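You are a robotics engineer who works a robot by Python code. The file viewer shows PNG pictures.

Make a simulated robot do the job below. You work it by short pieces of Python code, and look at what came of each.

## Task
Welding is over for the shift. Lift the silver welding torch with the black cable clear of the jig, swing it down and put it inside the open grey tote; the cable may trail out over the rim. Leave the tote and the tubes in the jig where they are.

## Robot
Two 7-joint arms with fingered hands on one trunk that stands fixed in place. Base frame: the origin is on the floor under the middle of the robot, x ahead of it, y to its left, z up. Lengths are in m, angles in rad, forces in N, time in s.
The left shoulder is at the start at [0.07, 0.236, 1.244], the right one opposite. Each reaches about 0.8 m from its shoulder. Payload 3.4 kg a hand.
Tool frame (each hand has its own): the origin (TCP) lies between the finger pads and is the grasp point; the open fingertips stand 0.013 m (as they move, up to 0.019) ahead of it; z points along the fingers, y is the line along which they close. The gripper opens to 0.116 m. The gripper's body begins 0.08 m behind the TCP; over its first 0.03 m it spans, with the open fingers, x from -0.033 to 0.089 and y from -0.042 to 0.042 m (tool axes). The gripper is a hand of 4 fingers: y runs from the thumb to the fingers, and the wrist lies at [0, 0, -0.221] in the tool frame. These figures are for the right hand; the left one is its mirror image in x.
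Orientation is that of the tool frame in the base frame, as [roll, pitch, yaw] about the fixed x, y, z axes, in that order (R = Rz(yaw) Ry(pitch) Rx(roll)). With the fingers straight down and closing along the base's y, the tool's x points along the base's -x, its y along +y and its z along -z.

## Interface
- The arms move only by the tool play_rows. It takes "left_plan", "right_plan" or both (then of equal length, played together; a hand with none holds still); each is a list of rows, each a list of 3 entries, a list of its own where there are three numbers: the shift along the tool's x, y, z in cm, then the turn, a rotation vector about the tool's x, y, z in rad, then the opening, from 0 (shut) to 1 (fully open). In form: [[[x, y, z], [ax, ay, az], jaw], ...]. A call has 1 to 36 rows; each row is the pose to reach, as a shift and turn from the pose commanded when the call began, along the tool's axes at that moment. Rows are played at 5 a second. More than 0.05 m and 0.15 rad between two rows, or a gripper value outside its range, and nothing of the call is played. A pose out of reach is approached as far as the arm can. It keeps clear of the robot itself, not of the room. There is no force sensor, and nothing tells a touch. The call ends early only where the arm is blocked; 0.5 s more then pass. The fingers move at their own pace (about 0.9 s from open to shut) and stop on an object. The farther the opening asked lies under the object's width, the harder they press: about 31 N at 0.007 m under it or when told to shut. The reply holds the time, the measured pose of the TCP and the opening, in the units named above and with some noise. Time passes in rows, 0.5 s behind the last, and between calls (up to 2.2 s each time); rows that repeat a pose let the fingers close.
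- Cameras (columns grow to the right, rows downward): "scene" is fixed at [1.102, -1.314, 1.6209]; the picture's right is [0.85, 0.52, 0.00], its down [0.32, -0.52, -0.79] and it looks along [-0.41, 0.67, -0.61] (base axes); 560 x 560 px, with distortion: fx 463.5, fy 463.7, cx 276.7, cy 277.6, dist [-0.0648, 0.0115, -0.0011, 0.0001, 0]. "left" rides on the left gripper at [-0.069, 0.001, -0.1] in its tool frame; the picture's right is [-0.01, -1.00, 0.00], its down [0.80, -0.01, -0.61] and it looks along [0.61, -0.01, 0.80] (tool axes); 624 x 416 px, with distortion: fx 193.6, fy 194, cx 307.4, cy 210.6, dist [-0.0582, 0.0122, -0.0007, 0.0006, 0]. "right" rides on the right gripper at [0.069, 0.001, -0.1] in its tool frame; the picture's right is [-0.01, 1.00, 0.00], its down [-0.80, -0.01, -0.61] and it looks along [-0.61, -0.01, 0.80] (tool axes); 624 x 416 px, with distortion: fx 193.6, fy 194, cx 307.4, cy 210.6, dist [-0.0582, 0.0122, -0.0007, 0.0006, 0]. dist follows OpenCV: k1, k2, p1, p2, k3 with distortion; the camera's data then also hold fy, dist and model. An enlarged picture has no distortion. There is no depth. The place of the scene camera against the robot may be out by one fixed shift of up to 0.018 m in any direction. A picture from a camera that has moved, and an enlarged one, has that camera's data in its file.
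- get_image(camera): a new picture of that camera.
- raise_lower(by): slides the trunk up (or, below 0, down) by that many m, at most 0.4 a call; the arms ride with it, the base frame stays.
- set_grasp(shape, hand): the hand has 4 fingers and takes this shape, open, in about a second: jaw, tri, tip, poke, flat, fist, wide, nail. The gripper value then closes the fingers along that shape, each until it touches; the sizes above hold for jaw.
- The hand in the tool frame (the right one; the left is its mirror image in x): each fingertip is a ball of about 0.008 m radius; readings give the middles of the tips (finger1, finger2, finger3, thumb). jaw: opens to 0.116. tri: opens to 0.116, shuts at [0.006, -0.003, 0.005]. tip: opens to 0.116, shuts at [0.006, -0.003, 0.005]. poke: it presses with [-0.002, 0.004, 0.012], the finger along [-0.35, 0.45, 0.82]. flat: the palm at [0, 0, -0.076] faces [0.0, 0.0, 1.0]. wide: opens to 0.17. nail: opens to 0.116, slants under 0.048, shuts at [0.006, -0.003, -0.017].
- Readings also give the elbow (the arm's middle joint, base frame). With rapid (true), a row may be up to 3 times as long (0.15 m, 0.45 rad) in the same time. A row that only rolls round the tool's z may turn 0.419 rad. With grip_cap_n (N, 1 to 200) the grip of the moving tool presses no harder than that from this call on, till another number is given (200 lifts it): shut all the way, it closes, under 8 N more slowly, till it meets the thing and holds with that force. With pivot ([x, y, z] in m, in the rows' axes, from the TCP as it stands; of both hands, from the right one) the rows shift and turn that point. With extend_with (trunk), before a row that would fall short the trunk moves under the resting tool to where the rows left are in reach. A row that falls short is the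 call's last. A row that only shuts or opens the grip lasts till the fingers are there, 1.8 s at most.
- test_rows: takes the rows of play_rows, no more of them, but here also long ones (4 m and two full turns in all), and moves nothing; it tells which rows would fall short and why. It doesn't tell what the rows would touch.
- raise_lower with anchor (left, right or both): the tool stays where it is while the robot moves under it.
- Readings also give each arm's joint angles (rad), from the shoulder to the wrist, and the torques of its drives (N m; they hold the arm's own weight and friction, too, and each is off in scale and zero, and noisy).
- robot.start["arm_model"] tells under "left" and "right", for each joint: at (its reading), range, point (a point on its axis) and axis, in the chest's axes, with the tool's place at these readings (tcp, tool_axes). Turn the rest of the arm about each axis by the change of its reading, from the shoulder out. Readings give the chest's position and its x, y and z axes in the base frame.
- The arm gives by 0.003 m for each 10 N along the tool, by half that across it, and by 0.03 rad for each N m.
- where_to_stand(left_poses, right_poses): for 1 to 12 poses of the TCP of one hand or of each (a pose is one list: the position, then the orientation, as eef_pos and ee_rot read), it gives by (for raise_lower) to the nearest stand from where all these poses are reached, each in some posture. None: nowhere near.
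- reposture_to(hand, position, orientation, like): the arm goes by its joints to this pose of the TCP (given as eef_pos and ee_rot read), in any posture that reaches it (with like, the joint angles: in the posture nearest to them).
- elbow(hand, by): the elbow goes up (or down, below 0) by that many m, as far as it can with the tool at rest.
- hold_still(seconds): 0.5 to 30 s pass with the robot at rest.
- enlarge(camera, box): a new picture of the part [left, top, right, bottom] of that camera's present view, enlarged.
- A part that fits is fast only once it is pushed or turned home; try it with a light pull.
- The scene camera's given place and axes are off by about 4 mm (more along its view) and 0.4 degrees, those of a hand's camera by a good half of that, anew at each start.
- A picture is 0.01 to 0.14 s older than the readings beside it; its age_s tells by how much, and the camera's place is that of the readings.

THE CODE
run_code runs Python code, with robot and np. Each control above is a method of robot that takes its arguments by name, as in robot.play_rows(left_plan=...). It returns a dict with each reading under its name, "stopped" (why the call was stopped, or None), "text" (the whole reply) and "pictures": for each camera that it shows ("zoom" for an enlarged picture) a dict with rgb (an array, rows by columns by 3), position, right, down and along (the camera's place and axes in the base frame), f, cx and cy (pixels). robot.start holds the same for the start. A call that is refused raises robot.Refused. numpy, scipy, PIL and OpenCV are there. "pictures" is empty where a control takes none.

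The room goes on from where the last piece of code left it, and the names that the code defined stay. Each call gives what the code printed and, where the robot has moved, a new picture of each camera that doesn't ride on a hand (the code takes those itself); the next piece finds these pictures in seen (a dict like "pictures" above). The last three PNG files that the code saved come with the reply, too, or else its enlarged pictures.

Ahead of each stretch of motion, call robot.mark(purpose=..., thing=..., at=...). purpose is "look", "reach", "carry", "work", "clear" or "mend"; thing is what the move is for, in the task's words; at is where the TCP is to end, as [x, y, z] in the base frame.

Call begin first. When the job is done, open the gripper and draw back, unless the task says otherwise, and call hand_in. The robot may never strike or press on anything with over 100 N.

Request:
begin()

```text
The code runs in /workdir/runs/start0.
time_s: 0.0
left_eef_pos: [0.5402, -0.0042, 1.1341]
left_ee_rot: [3.139, -0.001, 3.141]
left_grip_width: 0.1157
left_shape: jaw
left_fingertips: [[-0.0194, 0.0661, 0.005], [0.0193, 0.0662, 0.005], [0.0199, -0.0651, 0.0048], [-0.0187, -0.0659, 0.0053]]
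left_joint angles: [1.929, 0.037, -1.796, 0.972, -1.161, 1.604, -0.668]
left_joint torques: [12.6, 0.6, 4.86, -2.11, 0.0, -0.04, 0.04]
left_elbow: [0.3267, 0.2177, 1.3358]
right_eef_pos: [0.3456, -0.401, 1.2153]
right_ee_rot: [3.139, -0.001, -3.141]
right_grip_width: 0.1157
right_shape: jaw
right_fingertips: [[0.0192, 0.0664, 0.0052], [-0.0189, 0.0656, 0.0046], [-0.0191, -0.0661, 0.0044], [0.0195, -0.067, 0.0054]]
right_joint angles: [0.321, 1.908, 0.12, 1.955, -1.087, 1.847, 1.988]
right_joint torques: [4.05, 8.15, 3.15, -3.21, 0.11, -0.02, 0.17]
right_elbow: [0.0688, -0.4933, 1.3421]
trunk travel left (down, up): [-0.751, 0.189]
chest position: [0.0041, -0.0022, 1.2443]
chest axes: [[1.0, 0.0004, -0.0025], [-0.0004, 1.0, 0.0016], [0.0025, -0.0016, 1.0]]
at 0 s; pictures: scene
```

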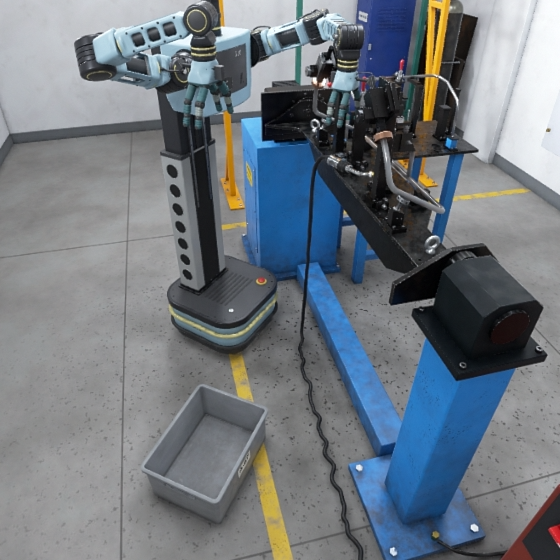

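```python
from PIL import Image
import json
print(robot.start.keys())
print(json.dumps(robot.start['arm_model']))
def save(p,n,s=1):
    im=Image.fromarray(p['rgb'].astype(np.uint8))
    if s!=1: im=im.resize((int(im.width*s),int(im.height*s)),Image.LANCZOS)
    im.save(n)
z=robot.enlarge(camera='scene',box=[290,110,410,230])
Z1=z['pictures']['zoom'];save(Z1,'z1.png')
print({k:v for k,v in Z1.items() if k!='rgb'},Z1['rgb'].shape)
l=robot.get_image(camera='left');L0=l['pictures']['left'];save(L0,'l0.png',2)
r=robot.get_image(camera='right');R0=r['pictures']['right'];save(R0,'r0.png',2)
print({k:v for k,v in L0.items() if k!='rgb'})
print({k:v for k,v in R0.items() if k!='rgb'})
S0=robot.start['pictures']['scene']
print({k:v for k,v in S0.items() if k!='rgb'})
```

```text
dict_keys(['stopped', 'text', 'time_s', 'left_eef_pos', 'left_ee_rot', 'left_grip_width', 'left_shape', 'left_fingertips', 'left_joint angles', 'left_joint torques', 'left_elbow', 'right_eef_pos', 'right_ee_rot', 'right_grip_width', 'right_shape', 'right_fingertips', 'right_joint angles', 'right_joint torques', 'right_elbow', 'trunk travel left (down, up)', 'chest position', 'chest axes', 'pictures', 'arm_model'])
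{"left": {"at": [1.92894, 0.03718, -1.79594, 0.97232, -1.15977, 1.60448, -0.66898], "range": [[-1.15192, 2.96706], [-0.40143, 2.56563], [-2.56563, 2.56563], [0.03491, 2.51327], [-2.86234, 2.86234], [-2.00713, 2.00713], [-3.00197, 3.00197]], "point": [[0.0669, 0.1712, 0.0], [0.0669, 0.2381, -0.0001], [0.1437, 0.2412, 0.0288], [0.3259, 0.2204, 0.0907], [0.4065, 0.161, 0.1059], [0.5344, -0.0008, 0.1137], [0.5346, -0.0009, 0.0587]], "axis": [[0.0, -1.0, 0.0016], [-0.3528, 0.0015, 0.9357], [-0.9351, -0.0377, -0.3525], [0.3361, 0.2217, -0.9154], [-0.62, 0.7837, -0.0379], [0.7842, 0.6204, 0.0017], [-0.0039, 0.0021, 1.0]], "slides": [false, false, false, false, false, false, false], "tcp": [0.5353, -0.0013, -0.1077], "tool_axes": [[-1.0, -0.0004, -0.0039], [-0.0004, 1.0, -0.0021], [0.0039, -0.0021, -1.0]]}, "right": {"at": [0.32184, 1.90712, 0.12043, 1.95442, -1.08734, 1.84673, 1.98776], "range": [[-1.15192, 2.96706], [-0.40143, 2.56563], [-2.56563, 2.56563], [0.03491, 2.51327], [-2.86234, 2.86234], [-2.00713, 2.00713], [-3.00197, 3.00197]], "point": [[0.0669, -0.1672, 0.0005], [0.0669, -0.2341, 0.0006], [0.0583, -0.3115, 0.0264], [0.0641, -0.491, 0.0987], [0.1564, -0.4777, 0.1384], [0.3377, -0.3971, 0.1952], [0.3379, -0.3973, 0.1402]], "axis": [[0.0, -1.0, 0.0016], [-0.9479, -0.0005, -0.3186], [-0.1052, -0.9435, 0.3143], [-0.4124, 0.329, 0.8495], [0.8785, 0.3905, 0.2753], [-0.4052, 0.9142, -0.0035], [0.004, -0.002, -1.0]], "slides": [false, false, false, false, false, false, false], "tcp": [0.3386, -0.3976, -0.0262], "tool_axes": [[-1.0, -0.0003, -0.004], [-0.0003, 1.0, -0.002], [0.004, -0.002, -1.0]]}}
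{'position': array([ 1.102 , -1.314 ,  1.6209]), 'right': array([0.8515, 0.5243, 0.    ]), 'down': array([ 0.3225, -0.5237, -0.7885]), 'along': array([-0.4134,  0.6714, -0.615 ]), 'f': 2127.8, 'cx': -60.7, 'cy': 778.3, 'age_s': 0.117} (560, 560, 3)
{'position': array([ 0.6108, -0.0042,  1.2333]), 'right': array([ 0.0109, -1.    , -0.0014]), 'down': array([-0.7938, -0.0095,  0.6081]), 'along': array([-0.6081, -0.0055, -0.7939]), 'f': 193.6, 'cx': 307.4, 'cy': 210.6, 'fy': 194.0, 'dist': array([-0.0582,  0.0122, -0.0007,  0.0006,  0.    ]), 'model': 'radial', 'age_s': 0.12}
{'position': array([ 0.2775, -0.4003,  1.3154]), 'right': array([0.0089, 1.    , 0.0015]), 'down': array([ 0.7953, -0.008 ,  0.6062]), 'along': array([ 0.6062, -0.0043, -0.7953]), 'f': 193.6, 'cx': 307.4, 'cy': 210.6, 'fy': 194.0, 'dist': array([-0.0582,  0.0122, -0.0007,  0.0006,  0.    ]), 'model': 'radial', 'age_s': 0.122}
{'position': array([ 1.102 , -1.314 ,  1.6209]), 'right': array([0.8515, 0.5243, 0.    ]), 'down': array([ 0.3225, -0.5237, -0.7885]), 'along': array([-0.4134,  0.6714, -0.615 ]), 'f': 463.5, 'cx': 276.7, 'cy': 277.6, 'fy': 463.7, 'dist': array([-0.0648,  0.0115, -0.0011,  0.0001,  0.    ]), 'model': 'radial', 'age_s': 0.117}
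at 0 s; pictures: z1.png, l0.png, r0.png
```

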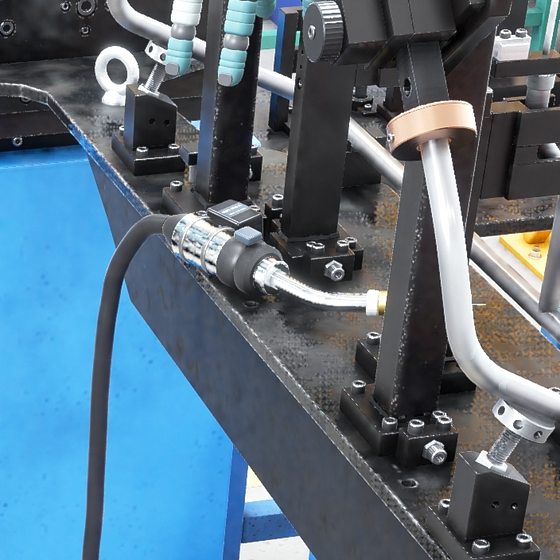

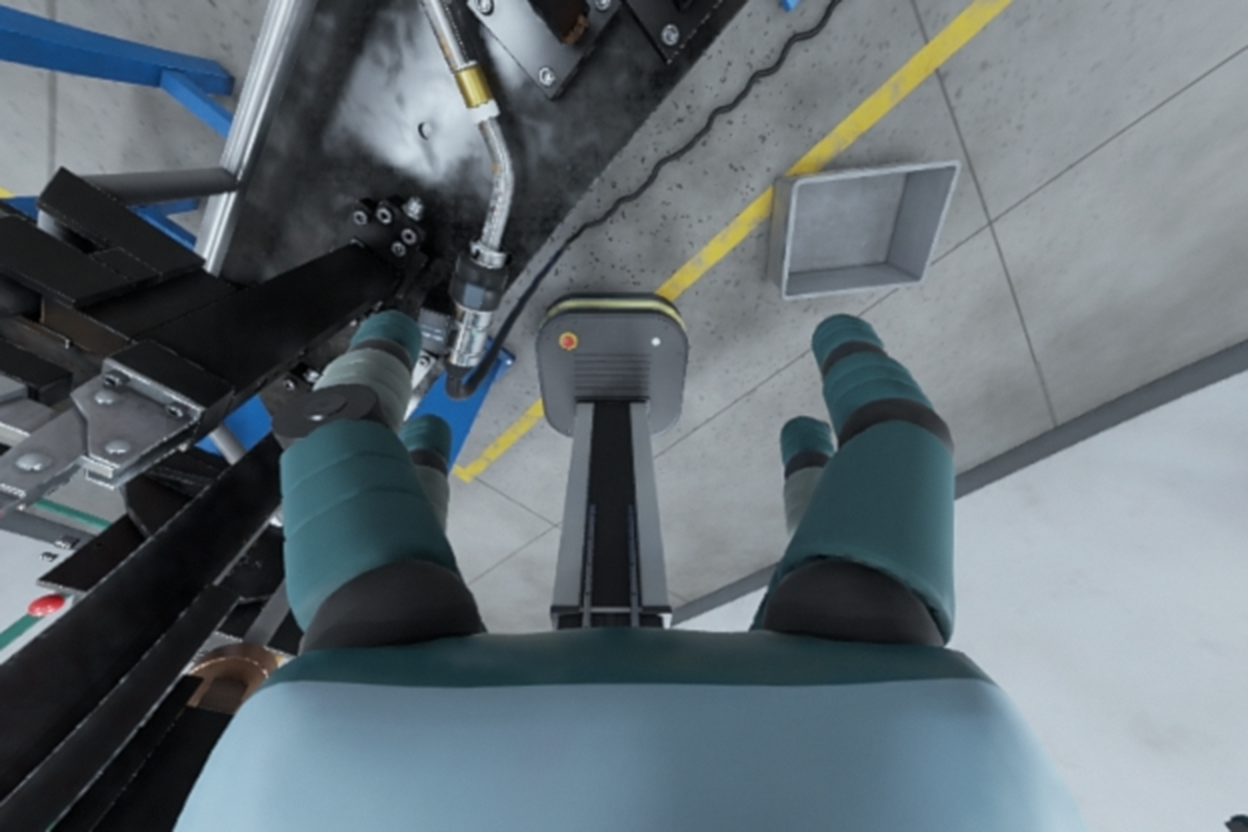

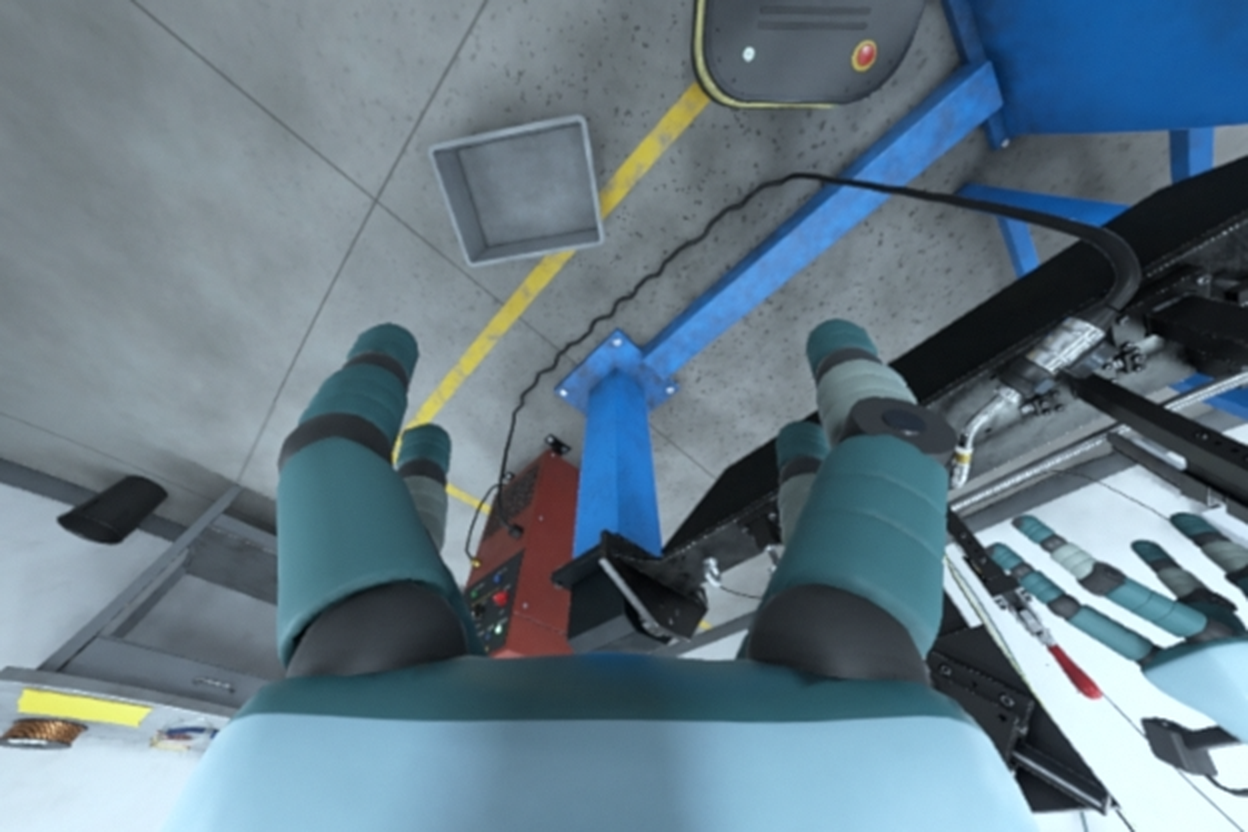

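```python
import cv2
def ray(p,u,v):
    f=p['f'];fy=p.get('fy',f)
    if 'dist' in p and p['dist'] is not None:
        K=np.array([[f,0,p['cx']],[0,fy,p['cy']],[0,0,1]])
        x,y=cv2.undistortPointsIter(np.array([[[u,v]]],float),K,np.array(p['dist'],float),None,None,(3,100,1e-9))[0,0]
    else: x=(u-p['cx'])/f;y=(v-p['cy'])/fy
    d=x*np.array(p['right'])+y*np.array(p['down'])+np.array(p['along'])
    return np.array(p['position'],float),d/np.linalg.norm(d)
def proj(p,P):
    P=np.atleast_2d(np.array(P,float))-p['position']
    x=P@p['right'];y=P@p['down'];z=P@p['along']
    x=x/z;y=y/z
    if 'dist' in p and p['dist'] is not None:
        k1,k2,p1,p2,k3=p['dist'];r2=x*x+y*y;g=1+k1*r2+k2*r2*r2+k3*r2**3
        x,y=x*g+2*p1*x*y+p2*(r2+2*x*x),y*g+p1*(r2+2*y*y)+2*p2*x*y
    return np.c_[p['f']*x+p['cx'],p.get('fy',p['f'])*y+p['cy']]
def tri(*obs):
    A=np.zeros((3,3));b=np.zeros(3);R=[]
    for p,u,v in obs:
        o,d=ray(p,u,v);M=np.eye(3)-np.outer(d,d);A+=M;b+=M@o;R.append((o,M))
    X=np.linalg.solve(A,b)
    return X.round(4),[round(float(np.linalg.norm(M@(X-o))),4) for o,M in R]
def onz(p,u,v,z):
    o,d=ray(p,u,v);return (o+d*(z-o[2])/d[2]).round(4)
ZL=robot.enlarge(camera='left',box=[150,0,350,220])['pictures']['zoom'];save(ZL,'zl.png',1.6)
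ZR=robot.enlarge(camera='right',box=[450,100,620,270])['pictures']['zoom'];save(ZR,'zr.png',1.6)
ZS=robot.enlarge(camera='scene',box=[305,130,400,205])['pictures']['zoom'];save(ZS,'zs.png',1.6)
for p in (ZL,ZR,ZS): print({k:v for k,v in p.items() if k!='rgb'},p['rgb'].shape)
```

```text
{'position': array([ 0.6108, -0.0042,  1.2333]), 'right': array([ 0.0109, -1.    , -0.0014]), 'down': array([-0.7938, -0.0095,  0.6081]), 'along': array([-0.6081, -0.0055, -0.7939]), 'f': 341.0, 'cx': 421.3, 'cy': 396.4, 'age_s': 0.12} (414, 624, 3)
{'position': array([ 0.2775, -0.4003,  1.3154]), 'right': array([0.0089, 1.    , 0.0015]), 'down': array([ 0.7953, -0.008 ,  0.6062]), 'along': array([ 0.6062, -0.0043, -0.7953]), 'f': 441.7, 'cx': -155.7, 'cy': 268.6, 'age_s': 0.122} (414, 624, 3)
{'position': array([ 1.102 , -1.314 ,  1.6209]), 'right': array([0.8515, 0.5243, 0.    ]), 'down': array([ 0.3225, -0.5237, -0.7885]), 'along': array([-0.4134,  0.6714, -0.615 ]), 'f': 2698.6, 'cx': -165.2, 'cy': 925.2, 'age_s': 0.117} (560, 560, 3)
at 0 s; pictures: zl.png, zr.png, zs.png
```

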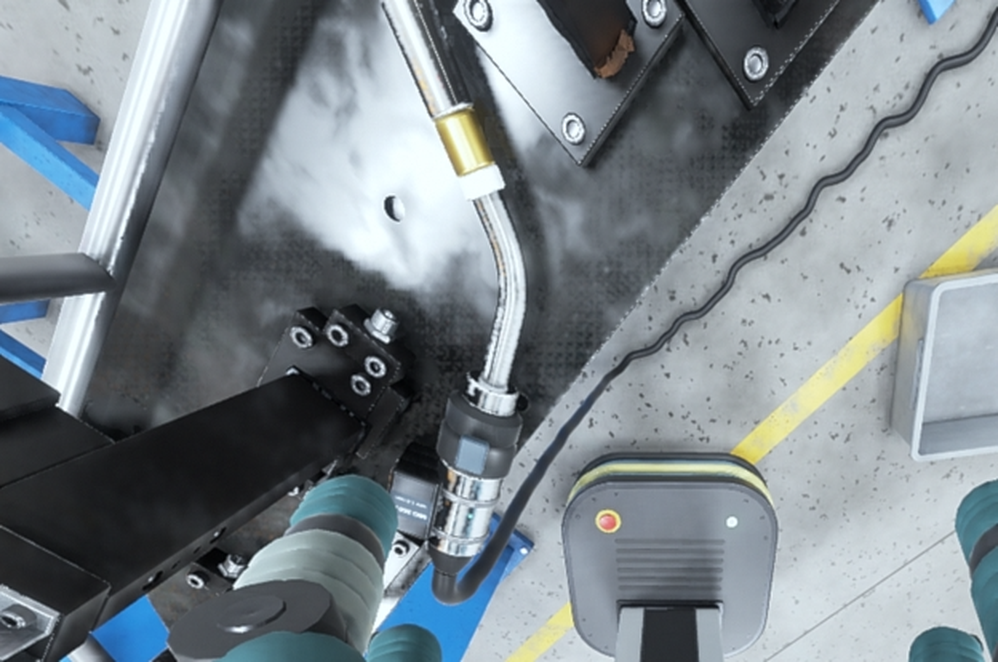

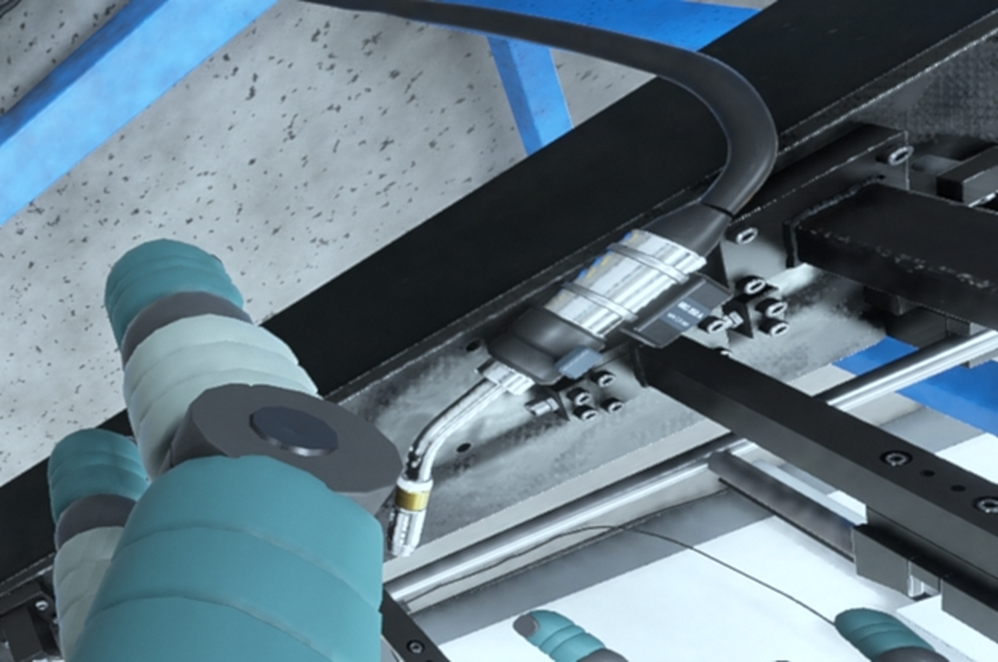

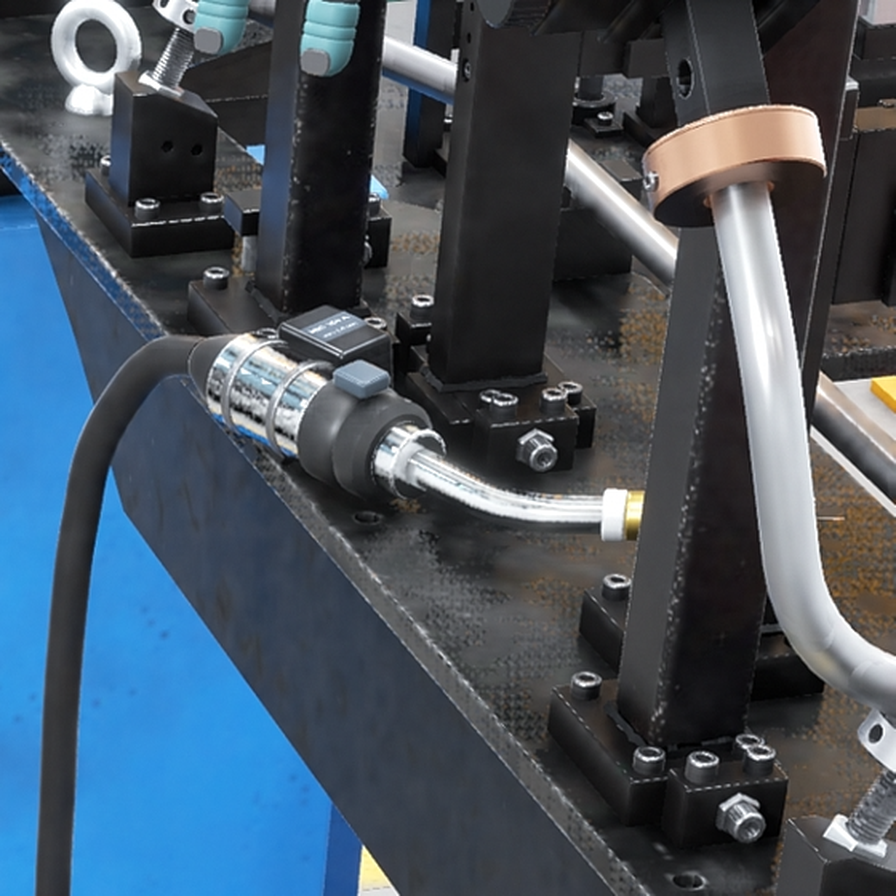

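```python
s=1.6
def T3(l=None,r=None,c=None):
    o=[]
    if l: o.append((ZL,l[0]/s,l[1]/s))
    if r: o.append((ZR,r[0]/s,r[1]/s))
    if c: o.append((ZS,c[0]/s,c[1]/s))
    return tri(*o)
print('button',T3((470,456),(578,362),(362,376)))
print('white ring',T3((481,182),(415,484),(615,514)))
print('collar',T3((492,392),(508,375),(410,460)))
print('cable exit',T3((447,572),(717,207),(195,355)))
print('label',T3((412,505),(686,312),(333,333)))
print('hole',T3((393,208),(463,447),None))
print('nut',T3((383,322),(540,407),(540,455)))
print('hole2',T3(None,(474,346),(367,517)))
print('wire tip',T3(None,None,None) if False else '')
# tote corners
print(tri((L0,791/2,180/2),(R0,603/2,242/2),(S0,268,408)))
print(tri((L0,960/2,162/2),(R0,470/2,265/2),(S0,217,503)))
print(tri((L0,921/2,283/2),(R0,431/2,150/2),(S0,141,468)))
print(tri((L0,783/2,298/2),(R0,583/2,116/2),(S0,201,384)))
ZT=robot.enlarge(camera='scene',box=[125,370,290,535])['pictures']['zoom'];save(ZT,'zt.png',1.6)
ZJ=robot.enlarge(camera='scene',box=[280,20,480,220])['pictures']['zoom'];save(ZJ,'zj.png',2)
ZJL=robot.enlarge(camera='left',box=[0,0,312,416])['pictures']['zoom'];save(ZJL,'zjl.png',2)
```

```text
button (array([0.5081, 0.0988, 0.955 ]), [0.0038, 0.0032, 0.0045])
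white ring (array([0.6195, 0.0749, 0.939 ]), [0.0024, 0.0027, 0.0024])
collar (array([0.5332, 0.0901, 0.9317]), [0.004, 0.0025, 0.0036])
cable exit (array([0.4219, 0.1397, 0.9289]), [0.0046, 0.0023, 0.0055])
label (array([0.4773, 0.1403, 0.9504]), [0.0047, 0.0015, 0.0042])
hole (array([0.6126, 0.1299, 0.9038]), [0.0002, 0.0002])
nut (array([0.5646, 0.1402, 0.9228]), [0.0029, 0.0021, 0.0027])
hole2 (array([0.521 , 0.0763, 0.9132]), [0.0018, 0.0018])
wire tip 
(array([ 0.5235, -0.4289,  0.1746]), [0.0061, 0.0051, 0.0049])
(array([ 0.5785, -0.8184,  0.1749]), [0.0004, 0.0024, 0.0026])
(array([ 0.2947, -0.8576,  0.1772]), [0.0009, 0.007, 0.0069])
(array([ 0.2406, -0.4748,  0.1825]), [0.0014, 0.0018, 0.0029])
at 0 s; pictures: zt.png, zj.png, zjl.png
```

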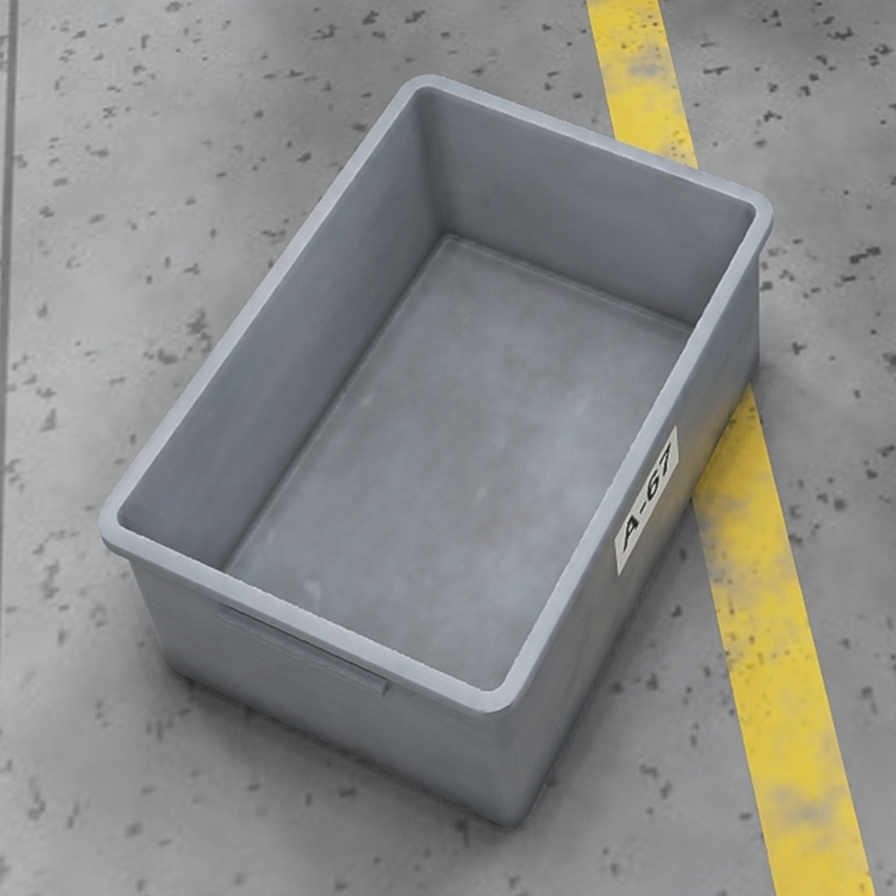

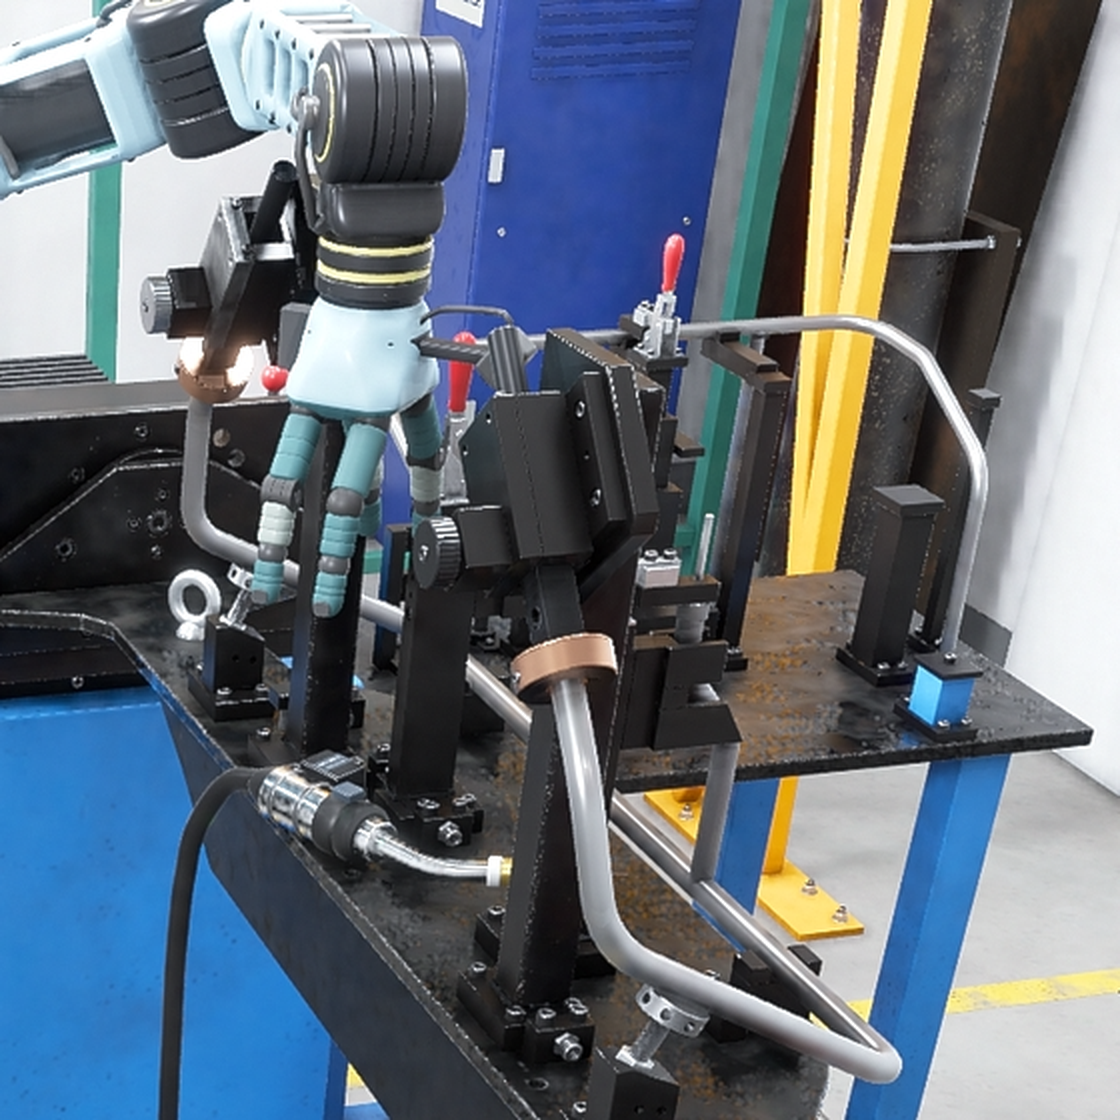

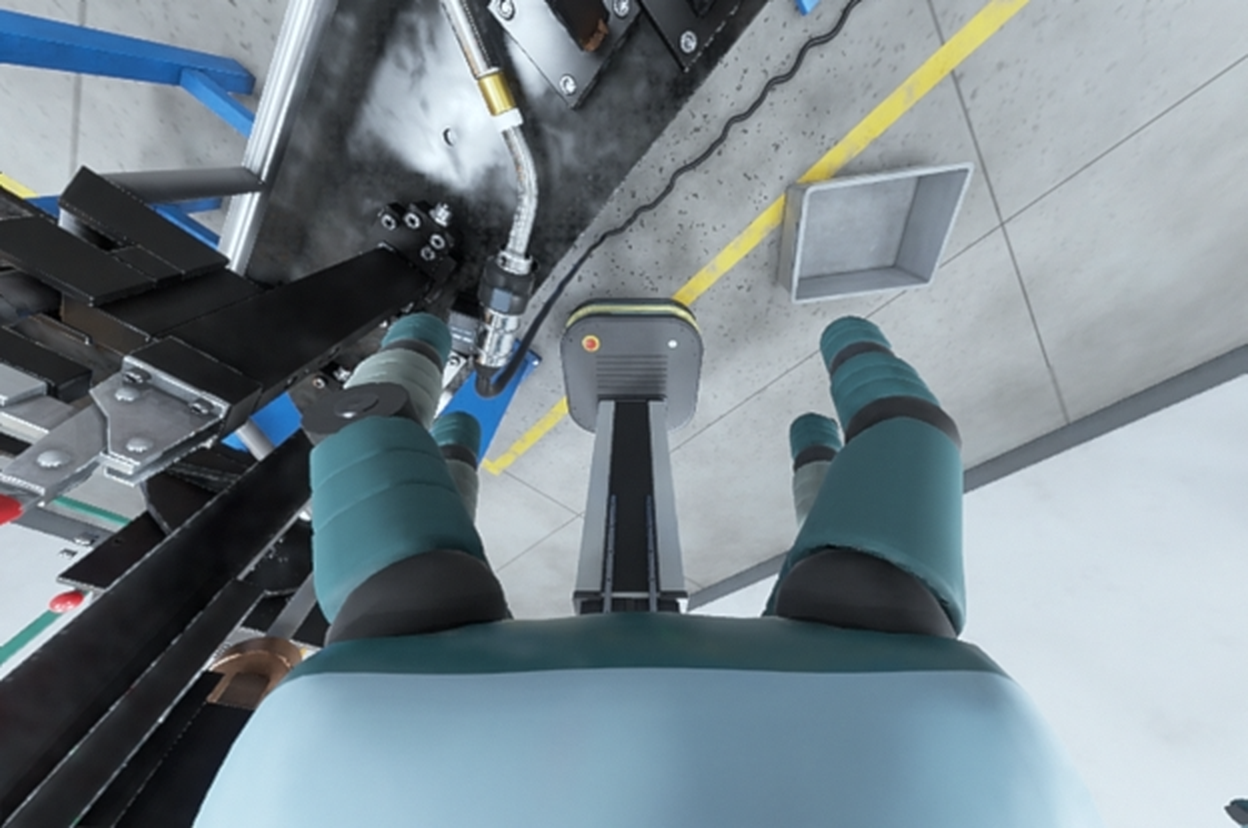

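```python
ZL2=robot.enlarge(camera='left',box=[165,95,285,205])['pictures']['zoom'];save(ZL2,'zl.png',2)
ZR2=robot.enlarge(camera='right',box=[485,135,605,215])['pictures']['zoom'];save(ZR2,'zr.png',2)
ZS2=robot.enlarge(camera='scene',box=[318,140,368,190])['pictures']['zoom'];save(ZS2,'zs.png',2)
for p in (ZL2,ZR2,ZS2): print({k:v for k,v in p.items() if k in('f','cx','cy')},p['rgb'].shape)
```

```text
{'f': 695.9, 'cx': 620.5, 'cy': 433.8} (414, 624, 3)
{'f': 907.7, 'cx': -868.4, 'cy': 383.4} (414, 624, 3)
{'f': 5115.5, 'cx': -456.4, 'cy': 1528.1} (560, 560, 3)
at 0 s; pictures: zl.png, zr.png, zs.png
```

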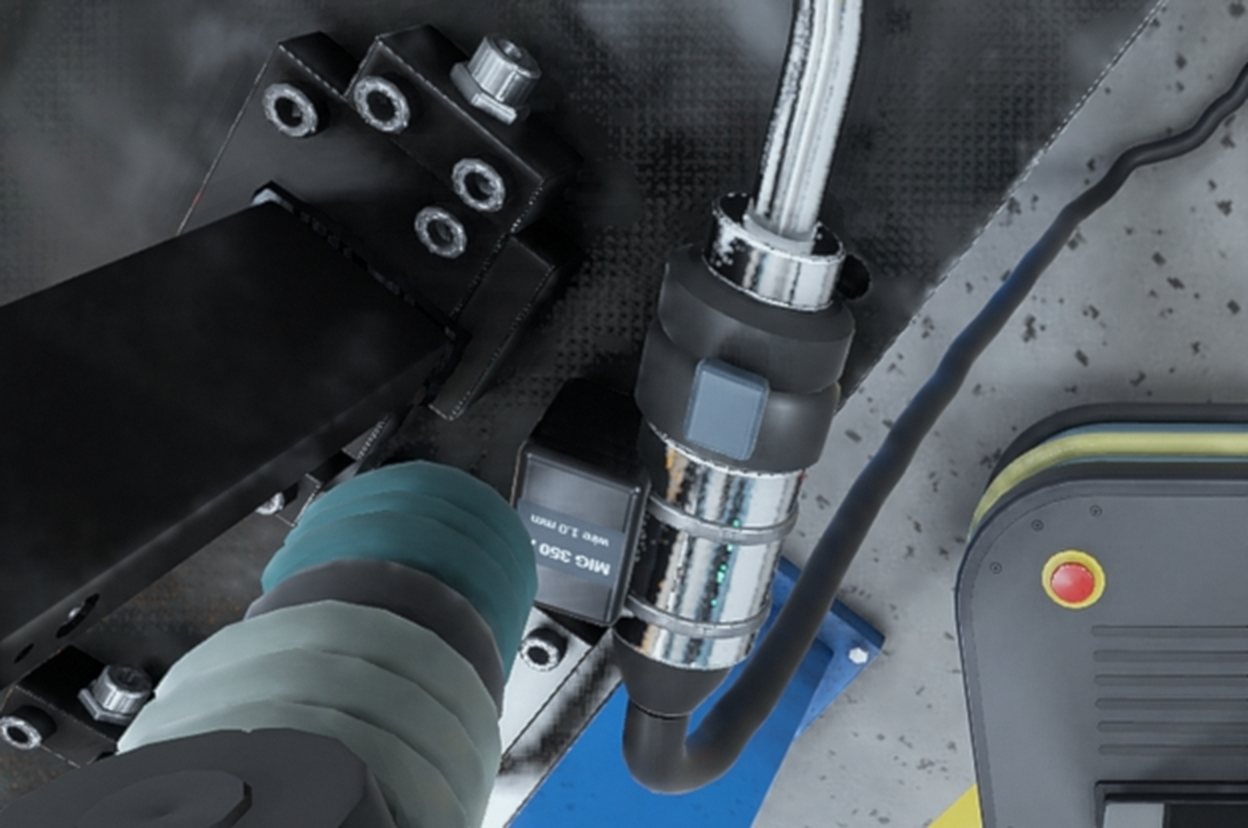

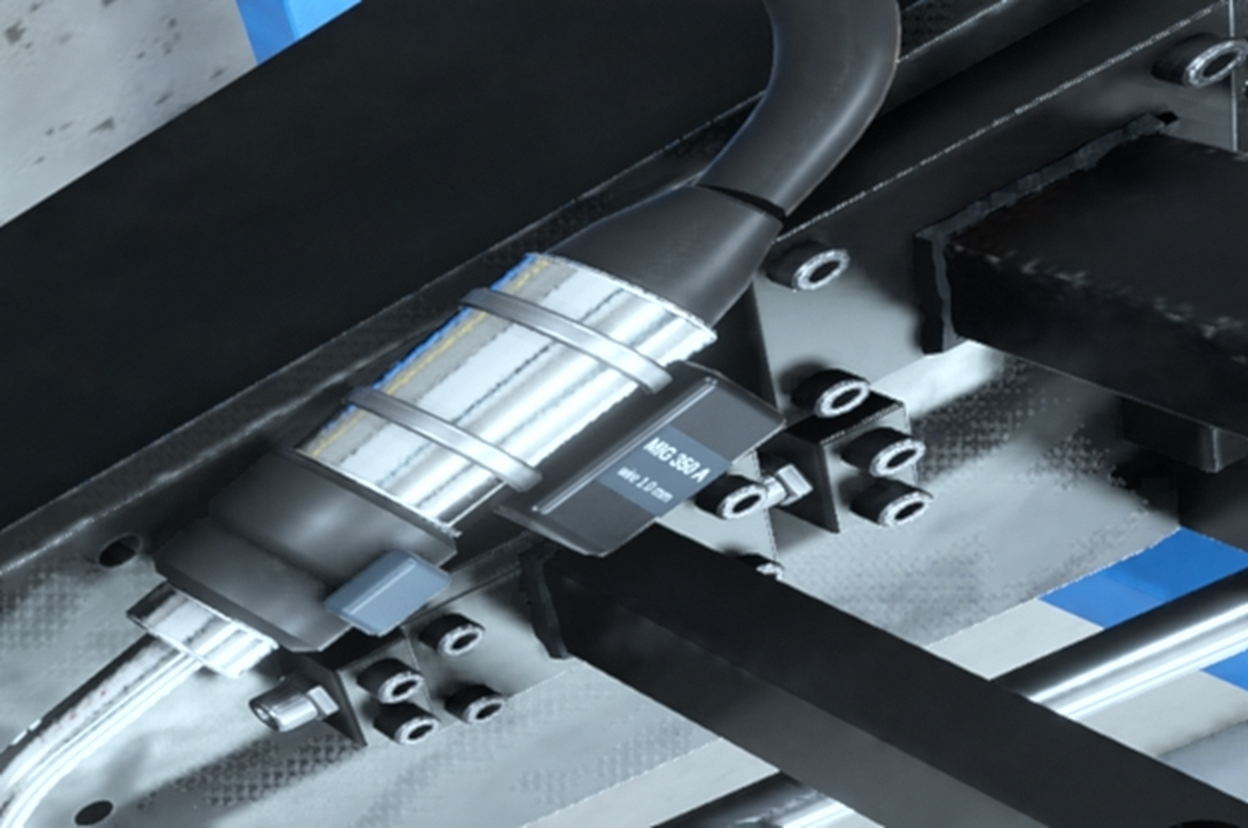

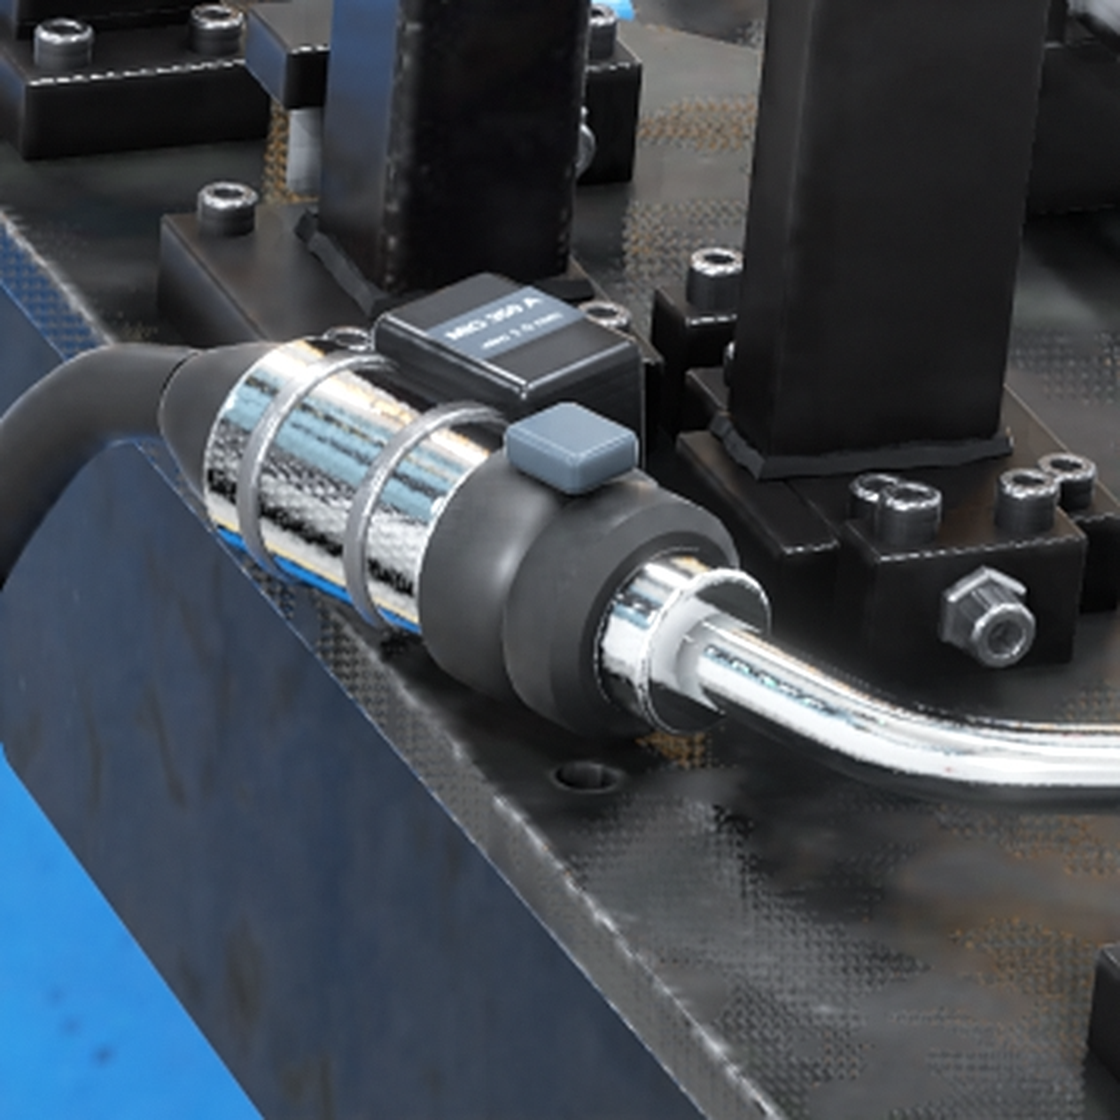

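```python
def T4(l=None,r=None,c=None):
    o=[]
    if l: o.append((ZL2,l[0]/2,l[1]/2))
    if r: o.append((ZR2,r[0]/2,r[1]/2))
    if c: o.append((ZS2,c[0]/2,c[1]/2))
    return tri(*o)
pts={'button':((725,410),(392,593),(572,428)),
'b1':((478,184),(399,686),(911,497)),
'b2':((380,104),(414,728),(1027,484)),
'b3':((440,231),(460,636),(878,486)),
'b4':((289,110),(484,708),(1066,467)),
'b5':((541,648),(822,268),(346,337)),
'lab_corner':((640,488),(533,512),(527,382)),
'lab_c2':((527,447),(600,553),(636,338)),
'lab_c3':((612,622),(712,378),(383,322)),
'hole2':((853,277),(119,551),(589,776)),
'cable':((657,700),(738,202),(185,385)),
}
for k,(l,r,c) in pts.items():
    print(k,T4(l,r,c),T4(l,r)[0],T4(l,None,c)[0],T4(None,r,c)[0])
```

```text
button (array([0.5083, 0.0979, 0.9564]), [0.0045, 0.0034, 0.0051]) [0.51   0.1015 0.9494] [0.5106 0.0958 0.9613] [0.5059 0.0935 0.9594]
b1 (array([0.5472, 0.143 , 0.9386]), [0.0031, 0.0029, 0.0034]) [0.5489 0.1468 0.9324] [0.5489 0.1405 0.943 ] [0.5454 0.1402 0.9401]
b2 (array([0.5609, 0.1569, 0.9385]), [0.0031, 0.0033, 0.0035]) [0.5628 0.1613 0.9318] [0.5626 0.154  0.9435] [0.5591 0.1542 0.9399]
b3 (array([0.5365, 0.1566, 0.9324]), [0.0037, 0.0031, 0.0039]) [0.5383 0.1612 0.9254] [0.5387 0.1535 0.9375] [0.5344 0.1535 0.9342]
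b4 (array([0.5588, 0.1783, 0.9329]), [0.0029, 0.0031, 0.0033]) [0.5605 0.1828 0.9263] [0.5609 0.1744 0.9383] [0.5572 0.1764 0.934 ]
b5 (array([0.4391, 0.1655, 0.9317]), [0.0053, 0.002, 0.0054]) [0.4405 0.1698 0.9253] [0.4416 0.1628 0.9355] [0.437  0.1596 0.936 ]
lab_corner (array([0.4897, 0.1217, 0.9513]), [0.0043, 0.0031, 0.0049]) [0.4911 0.1253 0.9446] [0.4922 0.1192 0.956 ] [0.4875 0.1173 0.9543]
lab_c2 (array([0.4993, 0.1416, 0.9537]), [0.0043, 0.003, 0.0047]) [0.5008 0.1458 0.947 ] [0.5019 0.1385 0.9588] [0.497  0.1374 0.9565]
lab_c3 (array([0.4569, 0.1375, 0.949 ]), [0.0041, 0.0021, 0.0044]) [0.458  0.1406 0.9437] [0.4591 0.1353 0.9524] [0.4551 0.1332 0.9521]
hole2 (array([0.5233, 0.0803, 0.9101]), [0.0032, 0.0025, 0.0034]) [0.5248 0.0828 0.9046] [0.5246 0.0794 0.9133] [0.5216 0.0771 0.9123]
cable (array([0.4238, 0.1401, 0.9291]), [0.0053, 0.0028, 0.0063]) [0.4257 0.1444 0.9228] [0.4238 0.1408 0.9305] [0.4223 0.1301 0.9352]
at 0 s; pictures: none, as the robot has not moved
```

```python
from scipy.optimize import least_squares
from scipy.spatial.transform import Rotation as Rot
for k,(l,r,c) in pts.items(): print(k,T4(l,r))
def Rm(e): return Rot.from_euler('xyz',e).as_matrix()
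st=robot.start
def tips(st,h):
    return np.array(st[h+'_eef_pos'])+np.array(st[h+'_fingertips'])@Rm(st[h+'_ee_rot']).T
print(tips(st,'left'),proj(ZJ,tips(st,'left'))*2)
print(tips(st,'right'),proj(S0,tips(st,'right')))
ZH=robot.enlarge(camera='scene',box=[170,70,250,150])['pictures']['zoom']
im=ZH['rgb'].copy()
for u,v in proj(ZH,tips(st,'right')): cv2.circle(im,(int(u),int(v)),3,(255,0,0),-1)
Image.fromarray(im).resize((1120,1120)).save('zh.png')
ZH2=robot.enlarge(camera='scene',box=[305,80,365,140])['pictures']['zoom']
im=ZH2['rgb'].copy()
for u,v in proj(ZH2,tips(st,'left')): cv2.circle(im,(int(u),int(v)),3,(255,0,0),-1)
Image.fromarray(im).resize((1120,1120)).save('zh2.png')
ZW=robot.enlarge(camera='scene',box=[200,0,420,300])['pictures']['zoom'];save(ZW,'zw.png',2)
```

```text
button (array([0.51  , 0.1015, 0.9494]), [0.0005, 0.0005])
b1 (array([0.5489, 0.1468, 0.9324]), [0.0002, 0.0002])
b2 (array([0.5628, 0.1613, 0.9318]), [0.0, 0.0])
b3 (array([0.5383, 0.1612, 0.9254]), [0.0004, 0.0004])
b4 (array([0.5605, 0.1828, 0.9263]), [0.0003, 0.0003])
b5 (array([0.4405, 0.1698, 0.9253]), [0.0013, 0.0013])
lab_corner (array([0.4911, 0.1253, 0.9446]), [0.0005, 0.0005])
lab_c2 (array([0.5008, 0.1458, 0.947 ]), [0.0005, 0.0005])
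lab_c3 (array([0.458 , 0.1406, 0.9437]), [0.0008, 0.0008])
hole2 (array([0.5248, 0.0828, 0.9046]), [0.0004, 0.0004])
cable (array([0.4257, 0.1444, 0.9228]), [0.0002, 0.0002])
[[ 0.55963434  0.06190123  1.12925199]
 [ 0.52093443  0.06202417  1.12929095]
 [ 0.52025647 -0.06927553  1.12915114]
 [ 0.55885547 -0.07009711  1.12861046]] [[432.9870064  554.73478461]
 [371.99392344 542.87492749]
 [270.67912665 610.90454275]
 [333.60826039 625.59799823]]
[[ 0.32635563 -0.33459813  1.21029137]
 [ 0.36445667 -0.33537711  1.2108512 ]
 [ 0.36473458 -0.46707704  1.21070954]
 [ 0.32613414 -0.46799732  1.20974581]] [[221.81414576 113.37327469]
 [233.16763806 115.68347703]
 [201.61209705 131.21295052]
 [189.29055114 128.849203  ]]
at 0 s; pictures: zh.png, zh2.png, zw.png
```

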